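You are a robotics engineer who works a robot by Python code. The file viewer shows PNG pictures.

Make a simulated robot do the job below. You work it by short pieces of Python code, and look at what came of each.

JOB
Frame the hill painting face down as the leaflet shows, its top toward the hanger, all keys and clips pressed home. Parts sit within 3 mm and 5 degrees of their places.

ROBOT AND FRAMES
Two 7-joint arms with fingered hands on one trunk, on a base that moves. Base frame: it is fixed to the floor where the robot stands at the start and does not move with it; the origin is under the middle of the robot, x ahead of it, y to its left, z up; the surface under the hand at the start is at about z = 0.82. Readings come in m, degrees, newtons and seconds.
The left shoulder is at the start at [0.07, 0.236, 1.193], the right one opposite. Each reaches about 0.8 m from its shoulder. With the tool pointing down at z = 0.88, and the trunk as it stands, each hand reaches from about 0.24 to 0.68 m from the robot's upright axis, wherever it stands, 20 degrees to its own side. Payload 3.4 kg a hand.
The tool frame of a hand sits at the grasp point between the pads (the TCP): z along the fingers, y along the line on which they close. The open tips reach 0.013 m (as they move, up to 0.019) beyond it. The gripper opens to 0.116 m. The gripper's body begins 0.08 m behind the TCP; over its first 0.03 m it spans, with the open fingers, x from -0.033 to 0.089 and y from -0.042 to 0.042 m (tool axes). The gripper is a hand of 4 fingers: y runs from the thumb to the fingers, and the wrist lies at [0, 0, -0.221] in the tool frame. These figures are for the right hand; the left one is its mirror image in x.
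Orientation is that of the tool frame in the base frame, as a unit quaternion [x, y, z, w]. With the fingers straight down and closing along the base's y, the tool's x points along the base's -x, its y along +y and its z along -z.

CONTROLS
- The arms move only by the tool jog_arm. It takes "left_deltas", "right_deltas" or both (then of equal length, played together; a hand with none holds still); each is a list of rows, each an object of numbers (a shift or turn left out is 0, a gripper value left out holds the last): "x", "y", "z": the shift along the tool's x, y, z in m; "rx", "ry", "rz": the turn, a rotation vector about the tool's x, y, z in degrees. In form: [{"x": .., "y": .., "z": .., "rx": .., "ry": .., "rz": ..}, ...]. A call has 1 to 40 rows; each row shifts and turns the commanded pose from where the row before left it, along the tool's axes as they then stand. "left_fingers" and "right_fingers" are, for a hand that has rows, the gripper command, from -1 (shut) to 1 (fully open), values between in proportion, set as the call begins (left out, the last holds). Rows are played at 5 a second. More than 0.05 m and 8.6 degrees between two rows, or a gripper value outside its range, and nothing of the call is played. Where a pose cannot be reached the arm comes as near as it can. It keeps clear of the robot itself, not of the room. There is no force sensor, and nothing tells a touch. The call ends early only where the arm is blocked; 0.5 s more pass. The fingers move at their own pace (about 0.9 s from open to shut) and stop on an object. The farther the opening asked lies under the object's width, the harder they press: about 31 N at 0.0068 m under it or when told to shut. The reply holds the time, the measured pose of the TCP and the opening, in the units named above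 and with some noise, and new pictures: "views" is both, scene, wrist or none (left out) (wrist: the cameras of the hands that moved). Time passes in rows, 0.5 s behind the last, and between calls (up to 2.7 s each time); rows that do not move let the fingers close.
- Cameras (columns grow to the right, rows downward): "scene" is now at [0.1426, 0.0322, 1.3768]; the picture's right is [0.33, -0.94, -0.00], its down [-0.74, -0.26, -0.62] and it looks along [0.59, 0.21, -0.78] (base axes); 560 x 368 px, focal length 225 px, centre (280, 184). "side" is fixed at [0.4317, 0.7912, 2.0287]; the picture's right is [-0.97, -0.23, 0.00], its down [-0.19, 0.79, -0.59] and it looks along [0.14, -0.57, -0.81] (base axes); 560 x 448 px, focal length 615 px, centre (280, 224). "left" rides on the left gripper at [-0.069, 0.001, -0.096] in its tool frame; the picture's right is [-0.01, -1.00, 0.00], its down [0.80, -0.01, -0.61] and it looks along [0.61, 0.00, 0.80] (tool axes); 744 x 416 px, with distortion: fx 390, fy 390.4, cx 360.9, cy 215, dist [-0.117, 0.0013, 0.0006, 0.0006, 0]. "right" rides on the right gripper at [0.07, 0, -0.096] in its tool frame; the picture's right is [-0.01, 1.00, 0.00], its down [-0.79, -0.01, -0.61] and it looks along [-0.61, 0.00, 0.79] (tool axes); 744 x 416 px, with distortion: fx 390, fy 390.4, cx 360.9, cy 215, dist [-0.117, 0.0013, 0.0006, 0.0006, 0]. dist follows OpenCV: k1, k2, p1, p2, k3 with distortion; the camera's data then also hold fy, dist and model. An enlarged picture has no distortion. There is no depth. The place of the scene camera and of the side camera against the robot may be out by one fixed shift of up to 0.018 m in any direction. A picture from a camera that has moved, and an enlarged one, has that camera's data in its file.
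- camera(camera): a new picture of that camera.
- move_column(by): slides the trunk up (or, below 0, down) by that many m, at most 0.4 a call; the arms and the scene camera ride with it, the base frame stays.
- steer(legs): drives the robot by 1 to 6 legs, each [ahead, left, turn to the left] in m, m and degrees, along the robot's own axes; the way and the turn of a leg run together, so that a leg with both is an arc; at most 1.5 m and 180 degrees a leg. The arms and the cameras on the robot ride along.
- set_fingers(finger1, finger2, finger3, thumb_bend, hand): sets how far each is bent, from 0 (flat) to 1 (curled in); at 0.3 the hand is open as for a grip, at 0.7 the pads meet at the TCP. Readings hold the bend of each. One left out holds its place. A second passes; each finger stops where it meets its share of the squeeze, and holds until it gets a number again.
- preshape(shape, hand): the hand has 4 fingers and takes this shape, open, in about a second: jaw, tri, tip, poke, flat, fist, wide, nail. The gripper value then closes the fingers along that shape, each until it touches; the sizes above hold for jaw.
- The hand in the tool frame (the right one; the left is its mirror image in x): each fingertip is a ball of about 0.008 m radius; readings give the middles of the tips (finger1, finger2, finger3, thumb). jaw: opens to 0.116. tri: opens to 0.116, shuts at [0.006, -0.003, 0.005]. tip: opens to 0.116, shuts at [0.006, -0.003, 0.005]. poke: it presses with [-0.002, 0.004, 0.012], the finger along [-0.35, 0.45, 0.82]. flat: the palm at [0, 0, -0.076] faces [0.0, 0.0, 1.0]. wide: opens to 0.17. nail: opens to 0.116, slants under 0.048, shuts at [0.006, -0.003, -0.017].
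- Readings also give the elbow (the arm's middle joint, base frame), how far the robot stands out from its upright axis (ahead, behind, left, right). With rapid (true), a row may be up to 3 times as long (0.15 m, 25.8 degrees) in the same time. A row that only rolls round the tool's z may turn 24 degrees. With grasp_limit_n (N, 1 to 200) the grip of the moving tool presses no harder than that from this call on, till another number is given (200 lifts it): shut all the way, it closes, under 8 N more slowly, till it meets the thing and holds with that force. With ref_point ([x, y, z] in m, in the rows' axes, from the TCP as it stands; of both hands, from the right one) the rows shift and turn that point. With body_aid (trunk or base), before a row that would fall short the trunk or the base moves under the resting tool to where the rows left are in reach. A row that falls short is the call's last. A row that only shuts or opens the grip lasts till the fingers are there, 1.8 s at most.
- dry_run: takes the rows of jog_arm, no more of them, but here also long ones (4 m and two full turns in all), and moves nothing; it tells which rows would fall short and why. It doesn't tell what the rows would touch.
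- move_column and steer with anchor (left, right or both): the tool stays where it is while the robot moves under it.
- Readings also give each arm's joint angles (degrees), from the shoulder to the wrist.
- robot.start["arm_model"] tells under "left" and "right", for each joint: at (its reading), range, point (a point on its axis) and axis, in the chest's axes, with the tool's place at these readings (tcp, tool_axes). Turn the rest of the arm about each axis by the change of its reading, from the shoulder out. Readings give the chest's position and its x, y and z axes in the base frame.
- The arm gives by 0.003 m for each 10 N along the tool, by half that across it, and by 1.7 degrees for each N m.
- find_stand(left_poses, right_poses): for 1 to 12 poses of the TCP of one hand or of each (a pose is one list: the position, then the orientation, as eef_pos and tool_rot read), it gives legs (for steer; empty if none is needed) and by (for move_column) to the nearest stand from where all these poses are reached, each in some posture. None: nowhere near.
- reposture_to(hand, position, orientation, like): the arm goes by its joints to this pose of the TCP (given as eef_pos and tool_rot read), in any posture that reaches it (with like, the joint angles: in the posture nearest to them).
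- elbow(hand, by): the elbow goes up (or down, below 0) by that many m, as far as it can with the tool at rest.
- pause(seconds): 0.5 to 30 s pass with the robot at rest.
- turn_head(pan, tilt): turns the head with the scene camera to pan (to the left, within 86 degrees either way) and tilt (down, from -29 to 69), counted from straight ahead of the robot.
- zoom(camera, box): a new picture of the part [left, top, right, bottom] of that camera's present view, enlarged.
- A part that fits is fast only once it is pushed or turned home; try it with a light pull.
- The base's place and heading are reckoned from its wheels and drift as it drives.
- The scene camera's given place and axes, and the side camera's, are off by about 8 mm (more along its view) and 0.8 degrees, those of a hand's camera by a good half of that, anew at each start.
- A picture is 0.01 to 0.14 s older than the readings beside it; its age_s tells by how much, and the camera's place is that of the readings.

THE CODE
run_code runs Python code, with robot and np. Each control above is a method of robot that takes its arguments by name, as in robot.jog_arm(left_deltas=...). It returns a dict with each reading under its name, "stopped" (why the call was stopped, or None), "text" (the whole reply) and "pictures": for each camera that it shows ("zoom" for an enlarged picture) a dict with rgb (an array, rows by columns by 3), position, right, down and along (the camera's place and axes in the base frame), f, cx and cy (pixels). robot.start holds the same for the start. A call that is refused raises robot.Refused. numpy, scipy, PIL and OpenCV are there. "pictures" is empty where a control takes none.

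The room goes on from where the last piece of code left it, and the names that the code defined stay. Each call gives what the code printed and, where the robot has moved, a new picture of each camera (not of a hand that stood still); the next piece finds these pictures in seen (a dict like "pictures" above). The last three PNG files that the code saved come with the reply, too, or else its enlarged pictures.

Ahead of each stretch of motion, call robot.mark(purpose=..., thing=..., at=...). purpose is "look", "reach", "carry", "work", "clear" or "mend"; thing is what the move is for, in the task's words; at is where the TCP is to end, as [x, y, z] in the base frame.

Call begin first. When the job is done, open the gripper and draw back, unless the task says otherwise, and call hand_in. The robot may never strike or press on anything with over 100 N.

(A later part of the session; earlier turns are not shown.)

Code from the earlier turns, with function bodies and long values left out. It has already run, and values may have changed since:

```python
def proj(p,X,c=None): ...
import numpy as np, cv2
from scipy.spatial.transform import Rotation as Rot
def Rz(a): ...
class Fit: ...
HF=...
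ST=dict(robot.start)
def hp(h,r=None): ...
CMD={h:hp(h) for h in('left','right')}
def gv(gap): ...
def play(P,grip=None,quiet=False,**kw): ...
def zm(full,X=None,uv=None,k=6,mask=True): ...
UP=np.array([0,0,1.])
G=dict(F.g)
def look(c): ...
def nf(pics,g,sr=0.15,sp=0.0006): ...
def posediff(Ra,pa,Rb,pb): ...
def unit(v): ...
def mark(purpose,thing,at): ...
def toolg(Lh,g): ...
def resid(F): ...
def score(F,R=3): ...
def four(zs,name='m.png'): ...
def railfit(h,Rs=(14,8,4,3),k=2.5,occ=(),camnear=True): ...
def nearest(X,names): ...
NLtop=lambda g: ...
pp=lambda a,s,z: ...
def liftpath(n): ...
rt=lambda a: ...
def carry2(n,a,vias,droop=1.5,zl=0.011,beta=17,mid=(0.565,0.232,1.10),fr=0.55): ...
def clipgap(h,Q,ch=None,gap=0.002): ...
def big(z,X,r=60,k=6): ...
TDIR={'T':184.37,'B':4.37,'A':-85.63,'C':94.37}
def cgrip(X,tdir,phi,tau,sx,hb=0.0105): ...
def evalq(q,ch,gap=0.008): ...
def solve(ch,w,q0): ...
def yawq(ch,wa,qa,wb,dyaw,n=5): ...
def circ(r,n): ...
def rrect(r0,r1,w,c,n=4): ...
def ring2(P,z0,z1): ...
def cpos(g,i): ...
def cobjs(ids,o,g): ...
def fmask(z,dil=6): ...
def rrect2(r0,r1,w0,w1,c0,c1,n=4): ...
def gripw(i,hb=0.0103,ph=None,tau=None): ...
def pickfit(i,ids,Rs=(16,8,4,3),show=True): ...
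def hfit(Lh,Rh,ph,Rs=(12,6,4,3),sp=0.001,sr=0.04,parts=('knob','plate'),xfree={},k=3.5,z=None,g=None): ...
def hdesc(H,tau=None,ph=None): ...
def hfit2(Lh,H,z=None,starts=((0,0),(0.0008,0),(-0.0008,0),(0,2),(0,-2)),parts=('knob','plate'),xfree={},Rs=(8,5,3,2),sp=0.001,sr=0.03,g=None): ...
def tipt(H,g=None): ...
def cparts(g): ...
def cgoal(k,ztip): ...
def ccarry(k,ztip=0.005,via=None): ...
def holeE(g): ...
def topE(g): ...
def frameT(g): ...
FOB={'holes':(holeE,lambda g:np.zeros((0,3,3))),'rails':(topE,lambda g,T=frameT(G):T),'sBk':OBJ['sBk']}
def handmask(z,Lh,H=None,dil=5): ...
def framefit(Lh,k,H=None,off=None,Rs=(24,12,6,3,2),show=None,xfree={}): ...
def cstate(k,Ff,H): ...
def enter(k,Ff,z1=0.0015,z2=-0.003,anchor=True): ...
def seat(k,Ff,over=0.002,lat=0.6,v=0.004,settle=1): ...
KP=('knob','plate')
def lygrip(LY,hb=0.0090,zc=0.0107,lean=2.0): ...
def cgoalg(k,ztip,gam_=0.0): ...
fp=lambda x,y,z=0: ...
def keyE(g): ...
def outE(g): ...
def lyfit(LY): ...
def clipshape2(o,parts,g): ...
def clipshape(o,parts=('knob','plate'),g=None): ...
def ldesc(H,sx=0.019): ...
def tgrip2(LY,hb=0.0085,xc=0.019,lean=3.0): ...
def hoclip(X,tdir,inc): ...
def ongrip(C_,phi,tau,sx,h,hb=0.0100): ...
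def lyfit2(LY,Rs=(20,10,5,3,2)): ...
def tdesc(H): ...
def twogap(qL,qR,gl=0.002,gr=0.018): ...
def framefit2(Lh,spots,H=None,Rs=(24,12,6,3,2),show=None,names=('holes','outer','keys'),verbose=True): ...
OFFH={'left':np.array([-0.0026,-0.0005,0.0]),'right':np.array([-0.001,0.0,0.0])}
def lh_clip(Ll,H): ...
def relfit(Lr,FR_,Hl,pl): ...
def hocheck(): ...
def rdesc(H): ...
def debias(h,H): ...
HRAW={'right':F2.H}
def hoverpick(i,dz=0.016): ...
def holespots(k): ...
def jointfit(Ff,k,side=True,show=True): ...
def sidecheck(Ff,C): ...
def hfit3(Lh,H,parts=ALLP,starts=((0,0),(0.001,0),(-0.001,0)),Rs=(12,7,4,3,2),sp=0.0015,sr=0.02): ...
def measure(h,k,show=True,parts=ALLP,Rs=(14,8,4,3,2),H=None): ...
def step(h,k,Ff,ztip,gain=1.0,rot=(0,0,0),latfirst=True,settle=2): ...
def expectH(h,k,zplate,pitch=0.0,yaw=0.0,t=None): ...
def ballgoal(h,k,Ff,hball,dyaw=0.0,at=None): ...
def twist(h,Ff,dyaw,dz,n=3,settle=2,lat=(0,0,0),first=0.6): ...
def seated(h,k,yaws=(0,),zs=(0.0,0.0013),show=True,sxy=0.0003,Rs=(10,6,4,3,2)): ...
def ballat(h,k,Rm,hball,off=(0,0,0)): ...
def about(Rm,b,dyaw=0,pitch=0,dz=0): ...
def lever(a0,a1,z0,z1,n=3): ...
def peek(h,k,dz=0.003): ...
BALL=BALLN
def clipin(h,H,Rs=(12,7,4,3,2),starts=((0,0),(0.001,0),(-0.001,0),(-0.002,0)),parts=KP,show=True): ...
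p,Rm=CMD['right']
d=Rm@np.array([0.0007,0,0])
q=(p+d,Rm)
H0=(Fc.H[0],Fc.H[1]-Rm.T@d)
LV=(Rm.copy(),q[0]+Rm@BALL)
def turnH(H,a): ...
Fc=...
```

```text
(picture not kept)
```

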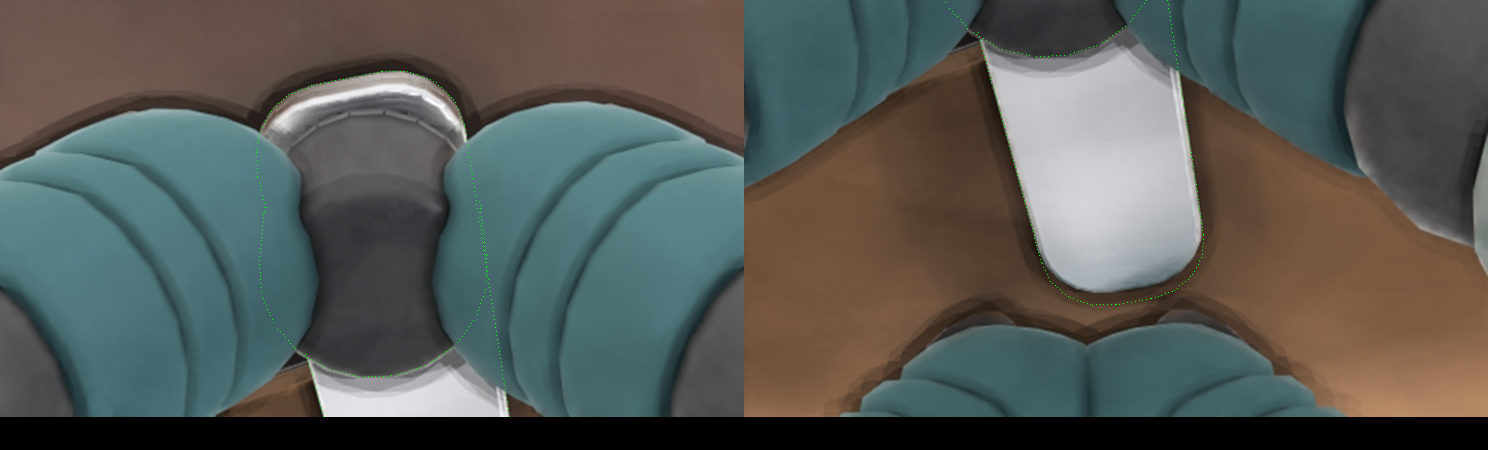

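```python
Ff=seated('right','C2',yaws=(-9.2,),zs=(-0.0001,0.001,0.002,0.003),sxy=0.0007,Rs=(8,6,4,3,2))
```

```text
right true-cmd [0.04 2.27 3.21] [ 0.91  0.09 -0.07] true-read [-4.82  0.47  1.1 ] [ 0.    0.33 -0.18]  sd [0.07, 0.05, 0.12]
   plate [ 0.18 -0.45  2.28] rpy [ 0.09 -0.01 -8.46] 33
   plate [-0.51 -0.04  2.57] rpy [  0.06  -0.05 -10.47] 28
   plate [-0.07 -0.09  1.  ] rpy [ 0.04  0.75 -9.13] 25
   ball over hole [-0.98  0.36 10.25]
at 545 s; pictures: t.png, m.png
```

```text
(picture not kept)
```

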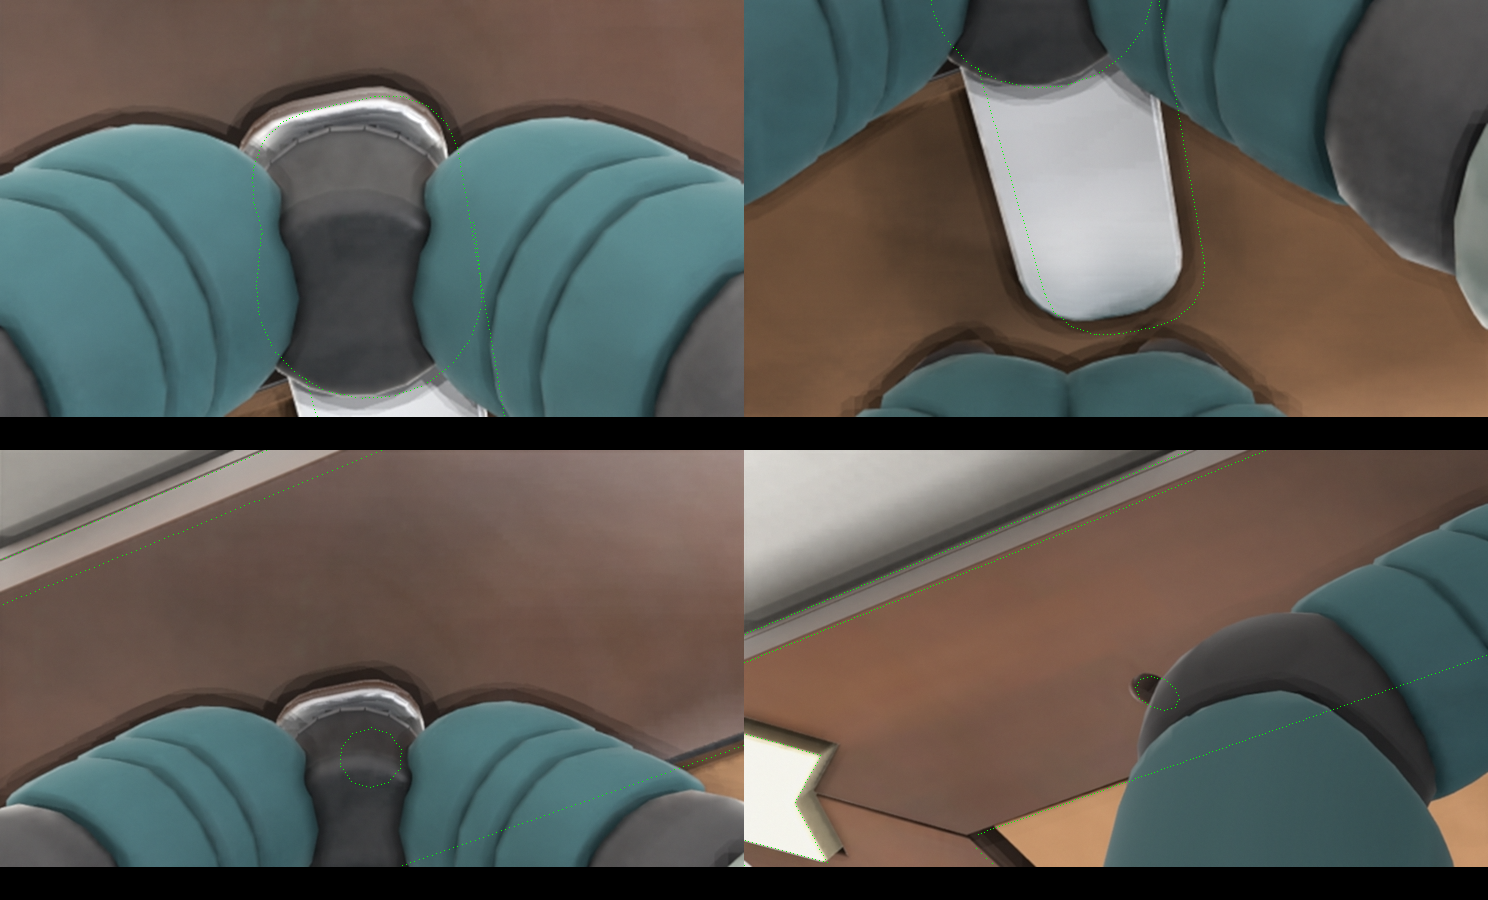

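```python
def framefit2(Lh,spots,H=None,Rs=(24,12,6,3,2),show=None,names=('holes','outer','keys'),verbose=True,more=False):
    vs=[]; h=Lh['cam']
    for X,kk in spots:
        u,v=proj(Lh,X)[0]
        if -20<u<764 and -30<v<436 and (X-Lh['position'])@Lh['along']>0.03: vs.append((handmask(zm(Lh,X,k=kk,mask=False),Lh,H),list(names)))
    out=[]; key=f"n{Lh['pid']}_"; d=unit(Lh['along']); r0=hp(h)[0]+OFFH[h]; c0=CMD[h][0]; dn=unit(Lh['down']); rt_=unit(Lh['right'])
    S_=[c0,r0,r0+d*0.002,r0-d*0.002]+([r0+dn*0.0012,r0-dn*0.0012,r0+rt_*0.0012,r0-rt_*0.0012,c0+dn*0.001,c0-dn*0.001] if more else [])
    for p in S_:
        g=dict(G); fr=nf([Lh],g,0.3,0.002); pri={a_:0. for a_ in fr}
        for i in range(3): g[key+str(i+3)]=(p-Lh['tcp'])[i]; pri[key+str(i+3)]=(r0-Lh['tcp'])[i]
        F=Fit(g,fr,FOB,vs,prior=pri); F.run(Rs,step=7); F.sc=score(F); F.t,F.Rt=toolg(Lh,F.g); out.append(F)
    out.sort(key=lambda F:-F.sc); F=out[0]; F.all=out
    F.vs=vs; F.Lh=Lh; F.gN=dict(G); F.gN.update({k:v for k,v in F.g.items() if k.startswith(key)})
    print(h,'true-cmd',*posediff(CMD[h][1],CMD[h][0],F.Rt,F.t),'true-read',*posediff(hp(h)[1],hp(h)[0],F.Rt,F.t),[(r[1][0],r[2],r[3]) for r in resid(F)] if verbose else '','sc',[round(f.sc) for f in out])
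    if show: four([np.array(F.draw(z,nn,scale=1)) for z,nn in vs[:show]])
    return F
Lh=look('right'); Ff=framefit2(Lh,holespots('C2'),Fc.H,Rs=(20,10,5,3,2),more=True,show=6)
for f_ in Ff.all: print(round(f_.sc),((f_.t-CMD['right'][0])*1000).round(2))
print(list(FOB))
```

```text
right true-cmd [0.02 2.25 3.22] [ 0.98  0.08 -0.08] true-read [-4.83  0.45  1.11] [ 0.08  0.33 -0.19] [('o', 9, 0.4), ('h', 7, 1.43), ('o', 39, 1.8), ('k', 43, 0.3), ('o', 28, 0.56), ('o', 15, 1.65), ('k', 119, 0.2), ('o', 16, 1.77), ('k', 99, 0.2), ('o', 3, 2.88)] sc [281, 281, 281, 281, 281, 281, 212, 211, 156, 155]
281 [0.02 2.25 3.22]
281 [0.04 2.26 3.21]
281 [0.04 2.26 3.2 ]
281 [0.02 2.25 3.22]
281 [0.01 2.25 3.22]
281 [0.01 2.25 3.22]
212 [1.68 0.77 5.32]
211 [1.69 0.77 5.32]
156 [0.72 0.34 1.36]
155 [0.64 0.43 1.09]
['holes', 'rails', 'sBk', 'keys', 'outer']
at 545 s; pictures: t.png, m.png
```

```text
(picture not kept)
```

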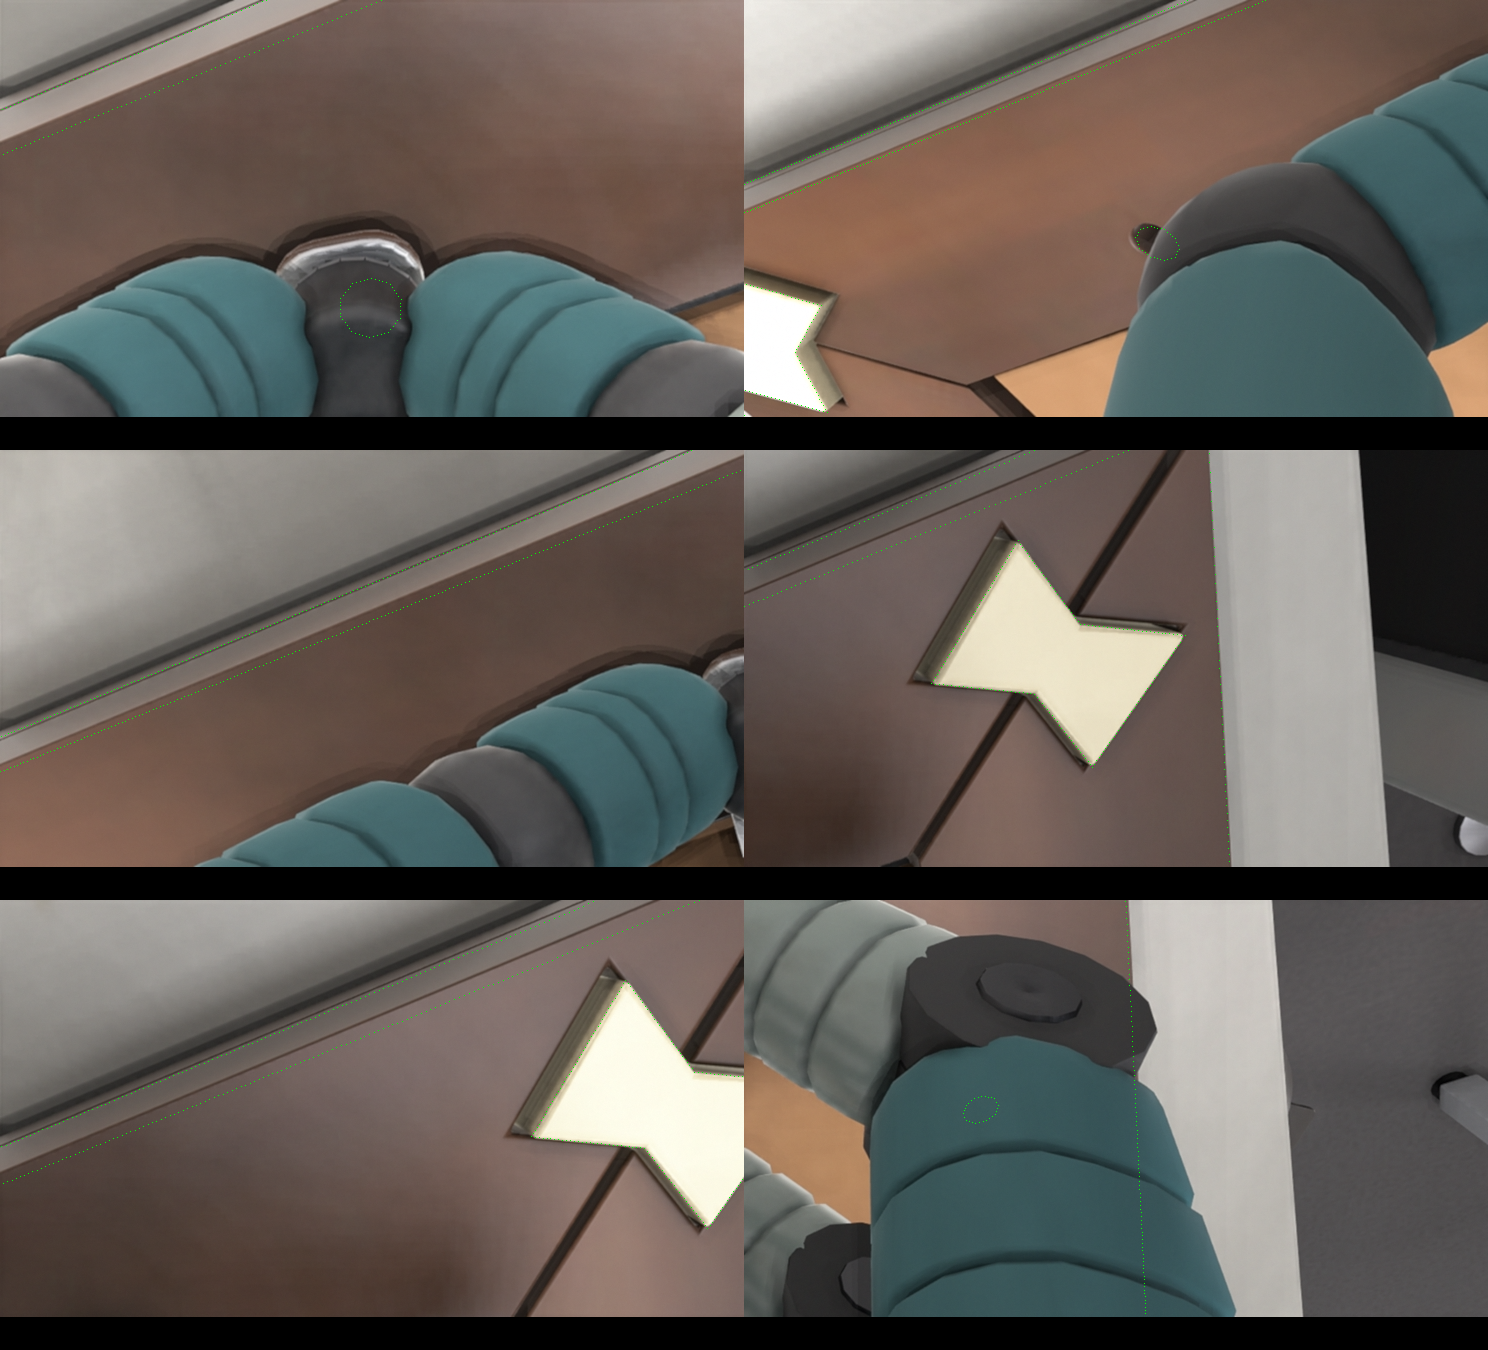

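```python
sp=holespots('C2'); Ff=framefit2(Lh,[sp[0],sp[1],sp[2],sp[4]],Fc.H,Rs=(20,10,5,3,2),more=True,names=('holes','outer'),show=4)
for f_ in Ff.all[:6]: print(round(f_.sc),((f_.t-CMD['right'][0])*1000).round(2))
Rg=Rz(np.radians(TDIR['C'])); print('plate',(Rg.T@(Ff.t+Ff.Rt@Fc.Hd[1]-HF['C2'](G))*1000).round(2),'ball',(Rg.T@(Ff.t+Ff.Rt@BALL-HF['C2'](G))*1000).round(2))
```

```text
right true-cmd [-0.52  3.29  3.42] [ 0.59  0.06 -0.37] true-read [-5.38  1.49  1.3 ] [-0.31  0.31 -0.48] [('o', 19, 0.3), ('h', 8, 0.29), ('o', 45, 0.14), ('o', 54, 0.09), ('o', 38, 0.11)] sc [152, 152, 152, 152, 87, 87, 87, 85, 19, 18]
152 [-0.52  3.29  3.42]
152 [-0.53  3.29  3.42]
152 [-0.52  3.29  3.41]
152 [-0.52  3.29  3.42]
87 [0.3  0.15 2.58]
87 [0.31 0.15 2.57]
plate [-0.19 -0.27  4.34] ball [ 0.1   0.93 10.56]
at 545 s; pictures: t.png, m.png
```

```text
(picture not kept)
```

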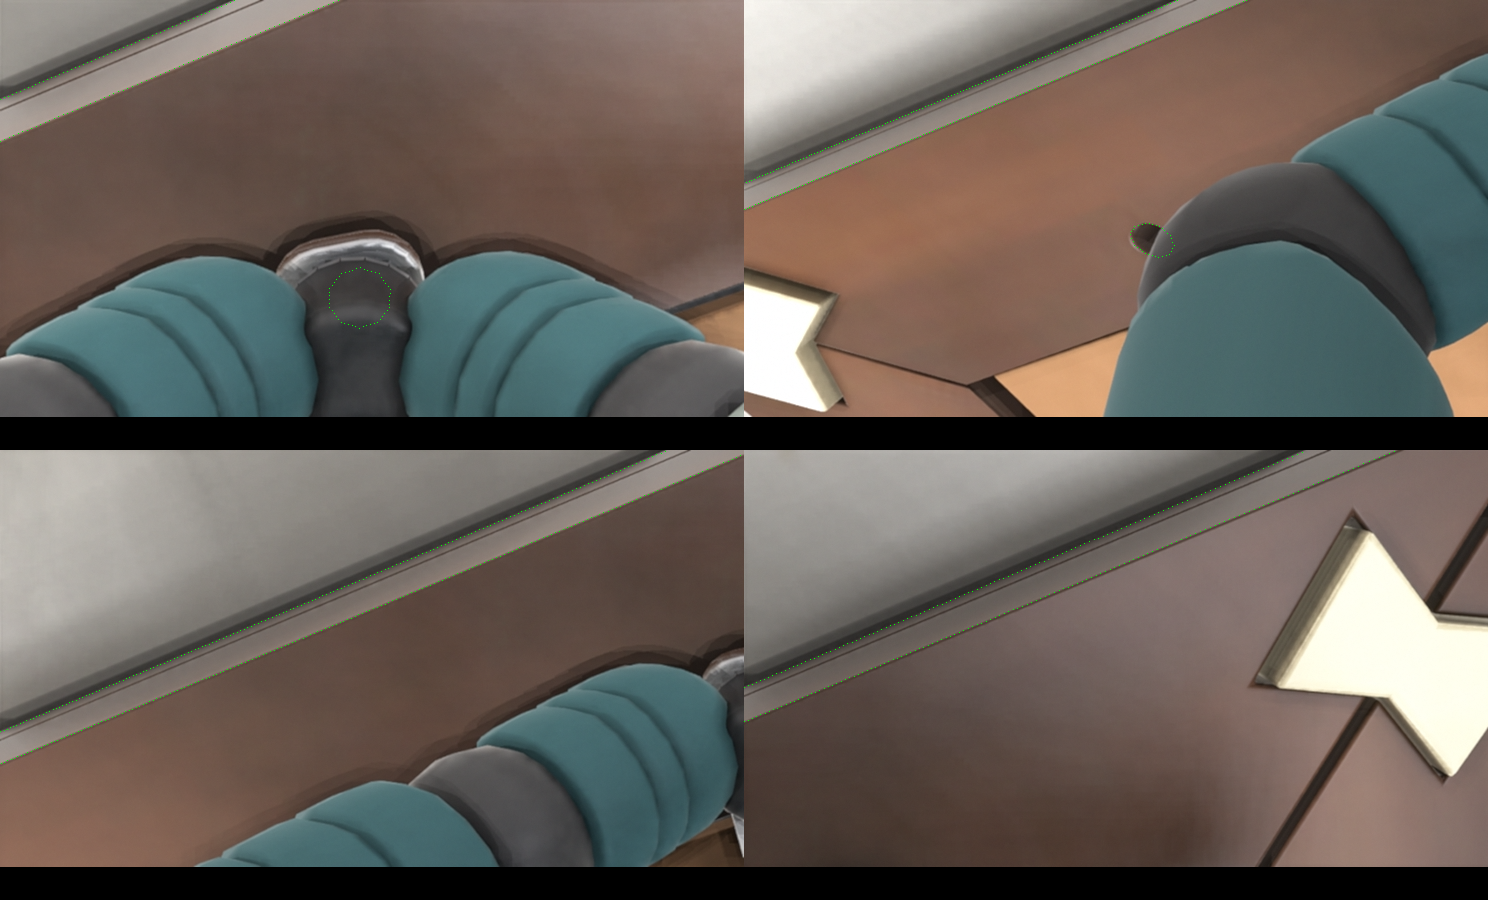

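```python
def measure2(h,k,H,parts=KP,show=True,Rs=(12,7,4,3,2),starts=((0,0),(0.001,0),(-0.001,0))):
    Lh=look(h); Fh=hfit3(Lh,H,parts=parts,Rs=Rs,starts=starts); HRAW[h]=Fh.H; sp=holespots(k); Ff=framefit2(Lh,[sp[0],sp[1],sp[2],sp[4]],Fh.H,Rs=(20,10,5,3,2),names=('holes','outer'),verbose=False,more=True); Ff.H=debias(h,Fh.H); Ff.Fh=Fh; Ff.h=h
    Ro,po=Ff.Rt@Ff.H[0],Ff.t+Ff.Rt@Ff.H[1]; Rg=Rz(np.radians(TDIR[k[0]])); Ff.tip=Rg.T@(po-Ro[:,2]*G['cGl']-HF[k](G))*1000; Ff.C=(Ro,po); Ff.rpy=np.degrees(Rot.from_matrix(Rg.T@Ro).as_rotvec()); Ff.plate=Rg.T@(po-HF[k](G))*1000
    print('  tip (in,side,up)',Ff.tip.round(2),'plate',Ff.plate.round(2),'rpy',Ff.rpy.round(2),'| ball in clip',(Ff.H[0].T@(BALL-Ff.H[1])*1000).round(2),'fit',[round(f_.sc) for f_ in Fh.all])
    if show: four([np.array(Fh.draw(z_,['H'],scale=1)) for z_ in(Fh.z,Fh.z2)]+[np.array(Ff.draw(z_,['holes','outer'],scale=1)) for z_,_ in Ff.vs[:2]])
    return Ff
b=LV[1]; mark('mend','first clip, lifted and turned square',about(LV[0],b,9.3,-1,0.0065)[0])
P=[about(LV[0],b,0,4.5,0.003),about(LV[0],b,3,2,0.005),about(LV[0],b,6.5,0,0.006),about(LV[0],b,9.3,-1,0.0065)]
play({'right':P+[P[-1]]*2},{'right':-1},quiet=True,grasp_limit_n=9); print(ST['right_fingertips'],ST['time_s'])
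Ff=measure2('right','C2',turnH((Fc.H[0],Fc.H[1]+[0,0,0.001]),-3.5),Rs=(20,12,7,4,3,2))
```

```text
[[0.0189, 0.0096, 0.0026], [-0.0188, 0.0058, 0.0039], [-0.0194, -0.0046, 0.0047], [0.0189, -0.0131, 0.0037]] 546.0
right true-cmd [-1.81  2.    0.96] [-0.27  0.32  0.01] true-read [-6.7   0.74  0.79] [-0.58  0.29 -0.49]  sc [111, 110, 110, 110, 109, 105, 105, 103, 103, 82]
  tip (in,side,up) [-0.6   0.9  -2.81] plate [-0.82  0.66  6.25] rpy [ 1.53 -1.38 -0.51] | ball in clip [-0.19  1.77  7.6 ] fit [103, 103, 103]
at 546 s; pictures: scene, right, side, t.png, m.png
```

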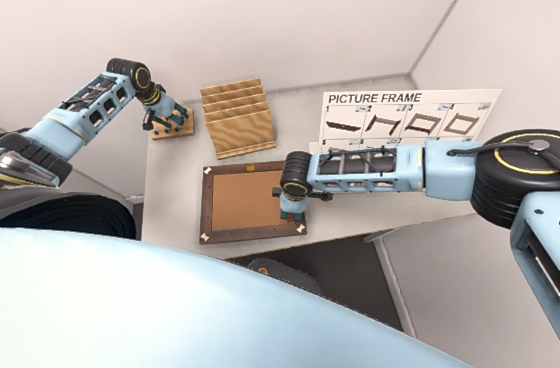

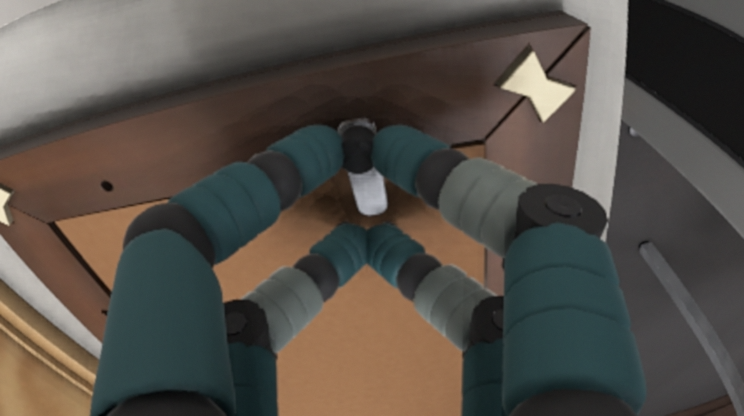

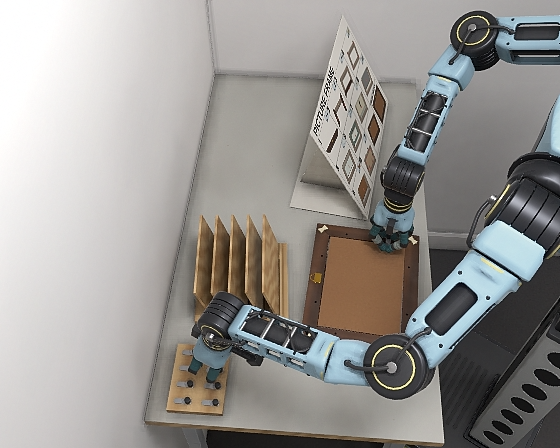

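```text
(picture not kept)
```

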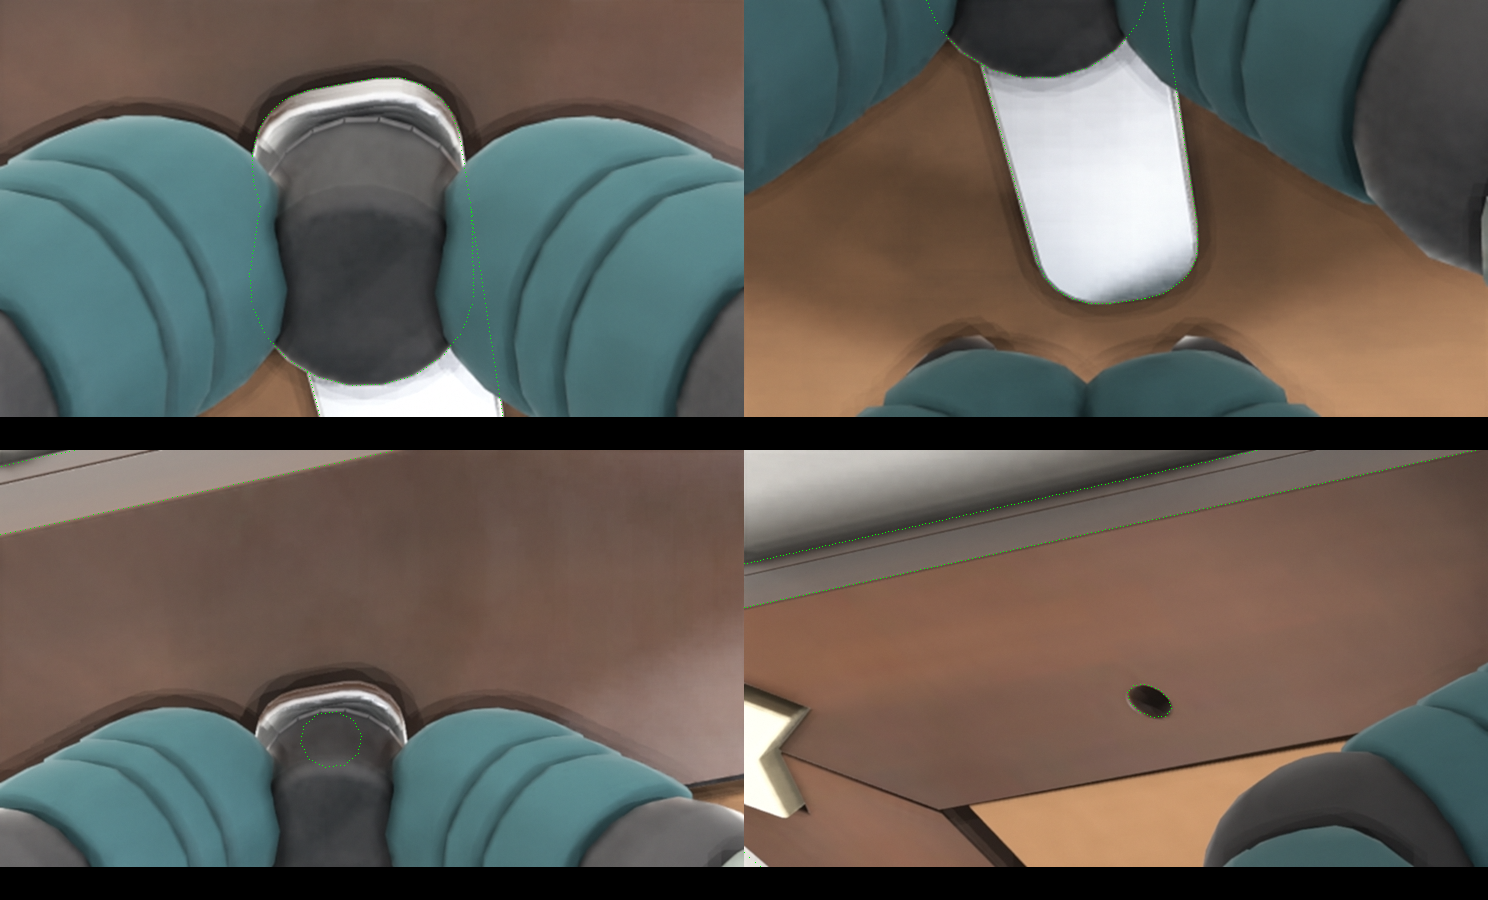

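```python
mark('mend','first clip, pressed home square',CMD['right'][0]-UP*0.004)
step('right','C2',Ff,-0.0070,gain=0.8,latfirst=True,settle=1)
Ff=measure2('right','C2',HRAW['right'])
```

```text
step [0.68 0.54 0.  ] -4.19 [[0.0189, 0.0096, 0.0026], [-0.0188, 0.0058, 0.0039], [-0.0194, -0.0046, 0.0047], [0.0189, -0.0131, 0.0037]] 547.1
right true-cmd [-0.24  3.04 -0.3 ] [ 0.69  0.27 -0.12] true-read [-3.98  0.5   1.34] [ 0.39  0.25 -0.62]  sc [136, 111, 111, 110, 110, 110, 109, 109, 101, 13]
  tip (in,side,up) [ 0.98 -1.21 -8.61] plate [ 0.7  -1.6   0.45] rpy [ 2.44 -1.73 -0.83] | ball in clip [-0.18  1.81  7.61] fit [109, 105, 71]
at 547 s; pictures: scene, right, side, t.png, m.png
```

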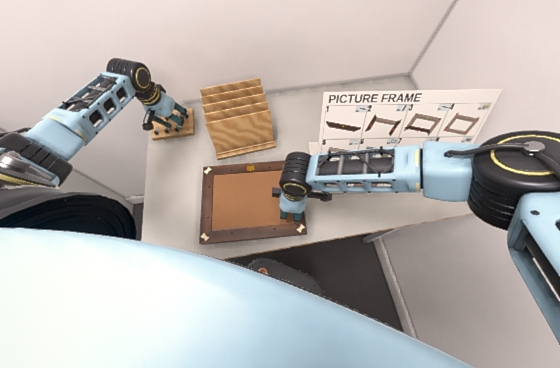

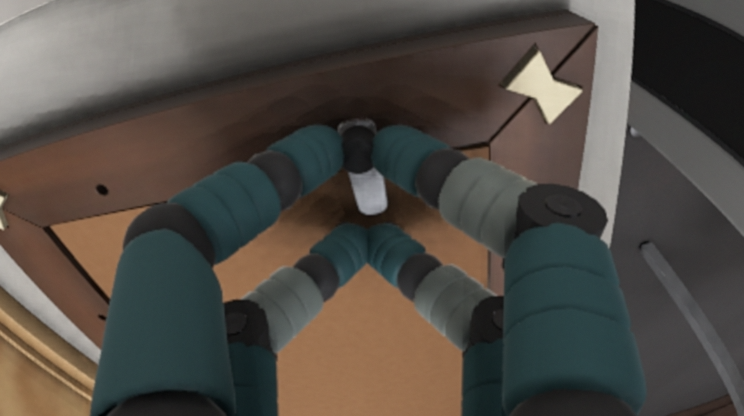

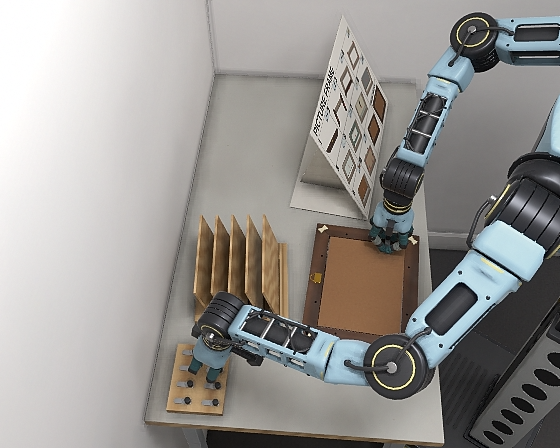

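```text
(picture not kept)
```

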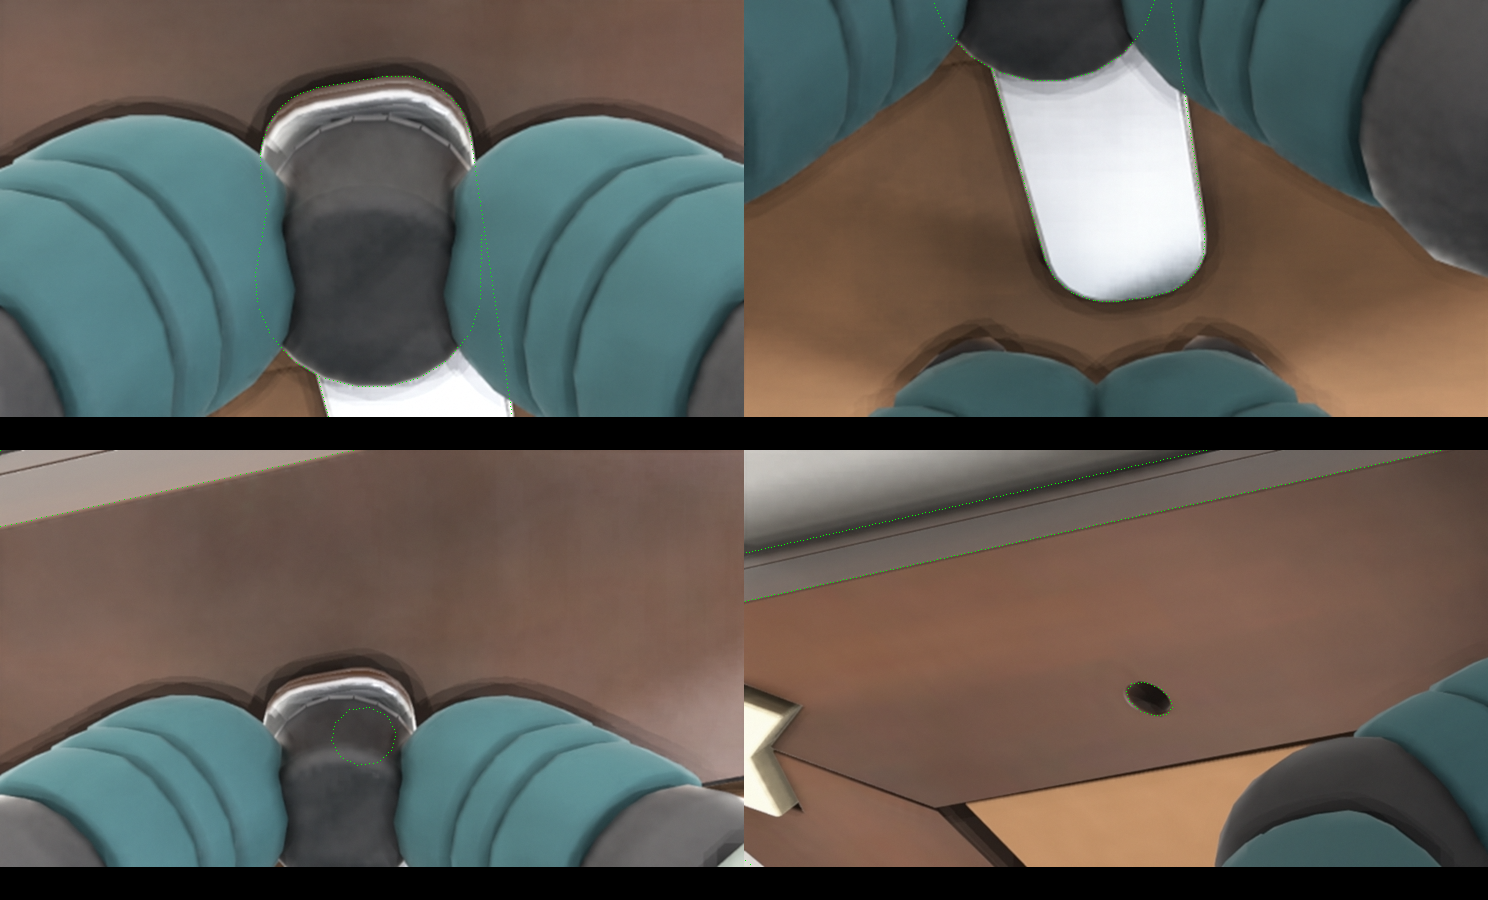

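```python
p,Rm=CMD['right']; mark('work','press the first clip home',p-UP*0.002); print(posediff(CMD['right'][1],CMD['right'][0],*hp('right')[::-1]))
play({'right':[(p-UP*0.002,Rm),(p-UP*0.0045,Rm),(p-UP*0.0045,Rm)]},quiet=True); print(ST['right_fingertips'],ST['time_s'],posediff(CMD['right'][1],CMD['right'][0],*hp('right')[::-1]))
Ff=measure2('right','C2',HRAW['right'])
```

```text
(array([ 3.75,  2.54, -1.64]), array([0.3 , 0.02, 0.5 ]))
[[0.0189, 0.0096, 0.0026], [-0.0188, 0.0058, 0.0039], [-0.0194, -0.0046, 0.0047], [0.0191, -0.0124, 0.0034]] 547.8 (array([3.35, 2.44, 2.66]), array([ 0.04, -0.2 ,  0.42]))
right true-cmd [-0.61  3.1   2.83] [ 0.57  0.12 -0.12] true-read [-3.95  0.66  0.18] [ 0.53  0.33 -0.53]  sc [134, 111, 105, 102, 101, 101, 101, 84, 73, 14]
  tip (in,side,up) [ 0.54 -0.72 -9.75] plate [ 0.48 -0.89 -0.68] rpy [ 1.09 -0.39 -1.  ] | ball in clip [-0.06  1.27  7.45] fit [105, 105, 71]
at 548 s; pictures: scene, side, t.png, m.png
```

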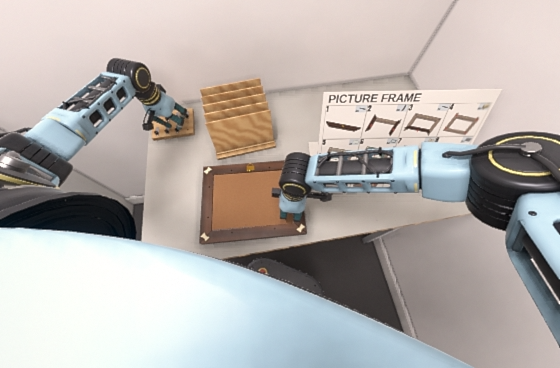

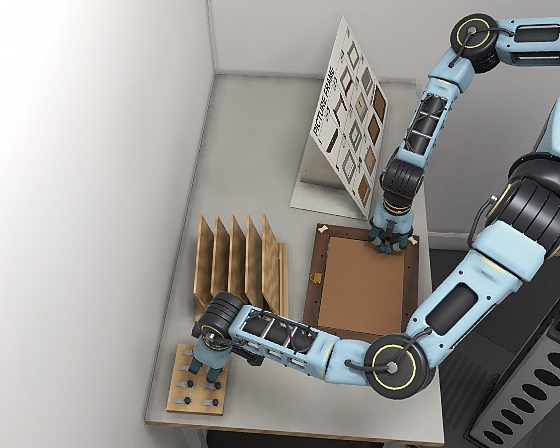

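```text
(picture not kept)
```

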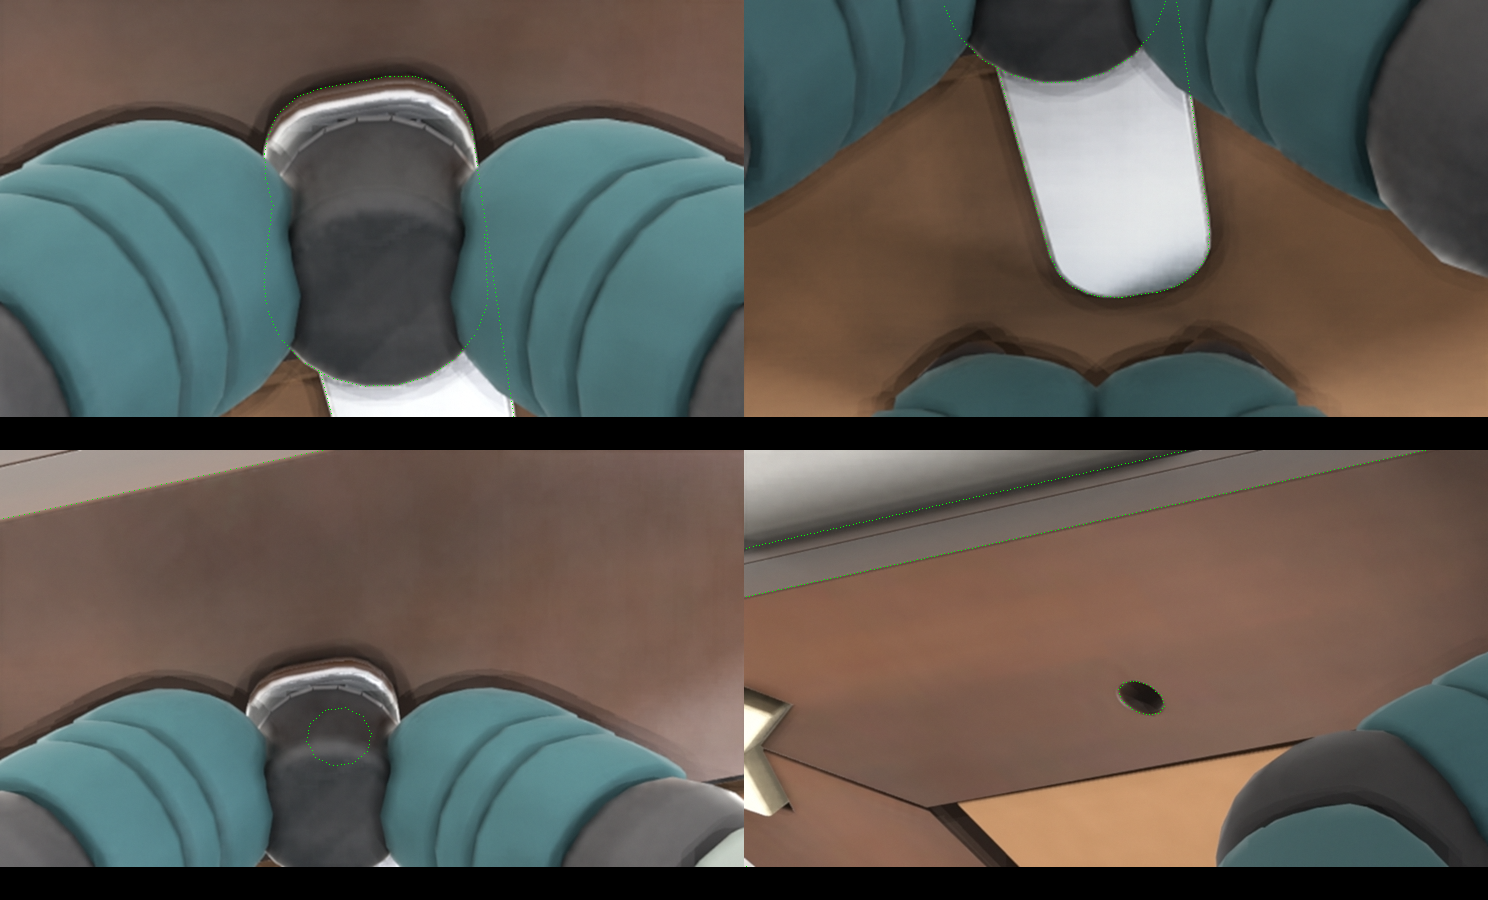

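```python
p,Rm=CMD['right']; mark('work','try the first clip with a light pull',p+UP*0.005)
play({'right':[(p+UP*0.003,Rm),(p+UP*0.0055,Rm),(p+UP*0.0055,Rm)]},quiet=True); print(ST['right_fingertips'],ST['time_s'],posediff(CMD['right'][1],CMD['right'][0],*hp('right')[::-1]))
Ff=measure2('right','C2',HRAW['right'])
```

```text
[[0.0189, 0.0096, 0.0026], [-0.0188, 0.0058, 0.0039], [-0.0194, -0.0046, 0.0047], [0.0191, -0.0124, 0.0034]] 548.6 (array([ 4.82,  0.92, -0.84]), array([ 0.21, -0.05,  0.5 ]))
right true-cmd [-0.86  2.55 -1.51] [ 0.5   0.32 -0.09] true-read [-5.68  1.63 -0.67] [ 0.29  0.38 -0.59]  sc [119, 115, 113, 109, 109, 104, 103, 100, 81, 81]
  tip (in,side,up) [-0.66 -0.29 -7.81] plate [-0.65 -0.38  1.25] rpy [ 0.59  0.07 -0.82] | ball in clip [0.48 1.01 6.71] fit [115, 107, 86]
at 549 s; pictures: scene, side, t.png, m.png
```

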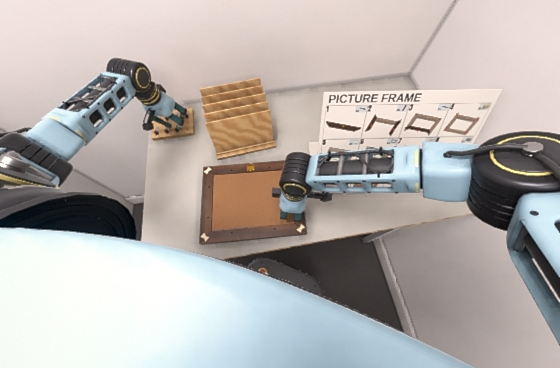

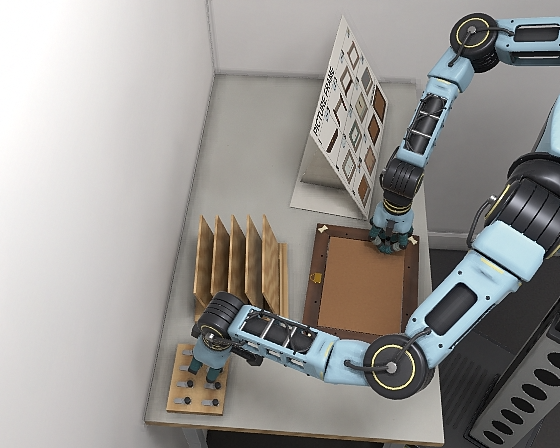

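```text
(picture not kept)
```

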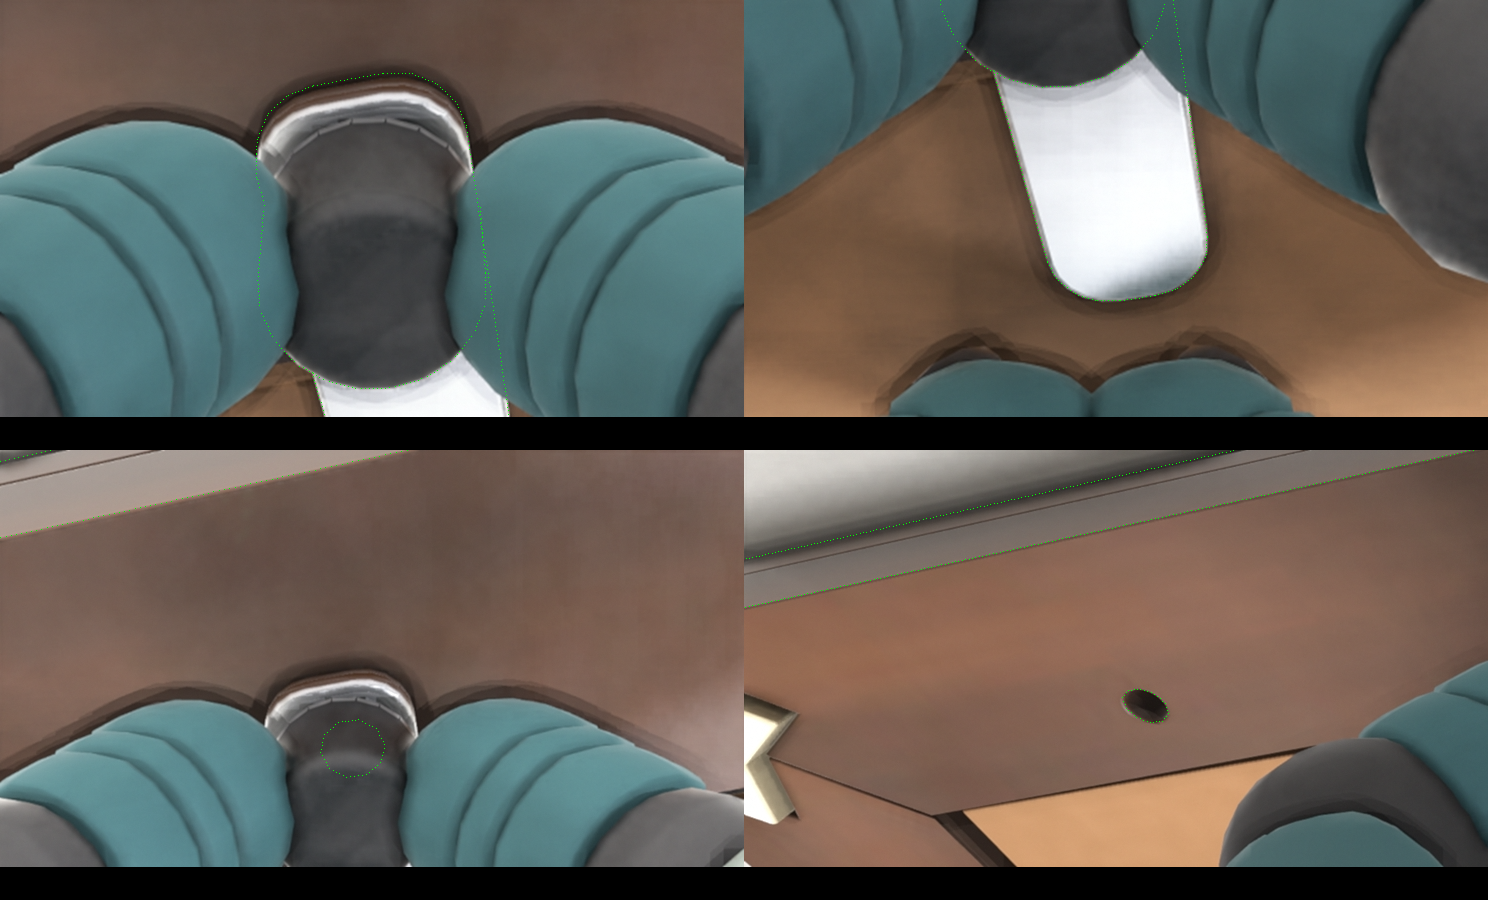

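```python
import cv2
def snapbox(h,box): return robot.zoom(camera=h,box=list(box))['pictures']['zoom']['rgb']
BX=[(300,100,424,169),(300,160,424,229),(470,45,594,114),(50,150,174,219)]
def boxes(h,BX=BX): return [snapbox(h,b) for b in BX]
A0=boxes('right'); p,Rm=CMD['right']
play({'right':[(p+UP*0.0015,Rm)]*2},quiet=True); print(ST['right_fingertips'],ST['time_s'],posediff(CMD['right'][1],CMD['right'][0],*hp('right')[::-1]))
A1=boxes('right')
def dual(a,b):
    ga,gb=[cv2.cvtColor(x,cv2.COLOR_RGB2GRAY).astype(float) for x in(a,b)]; gb*=ga.mean()/gb.mean(); return np.clip(np.stack([ga,gb,gb],-1)*1.3,0,255).astype(np.uint8)
four([dual(a,b) for a,b in zip(A0,A1)])
```

```text
[[0.0189, 0.0096, 0.0026], [-0.0188, 0.0058, 0.0039], [-0.0194, -0.0046, 0.0047], [0.0191, -0.0124, 0.0034]] 549.2 (array([ 4.62,  1.22, -1.64]), array([ 0.37, -0.06,  0.5 ]))
at 549 s; pictures: scene, side, m.png
```

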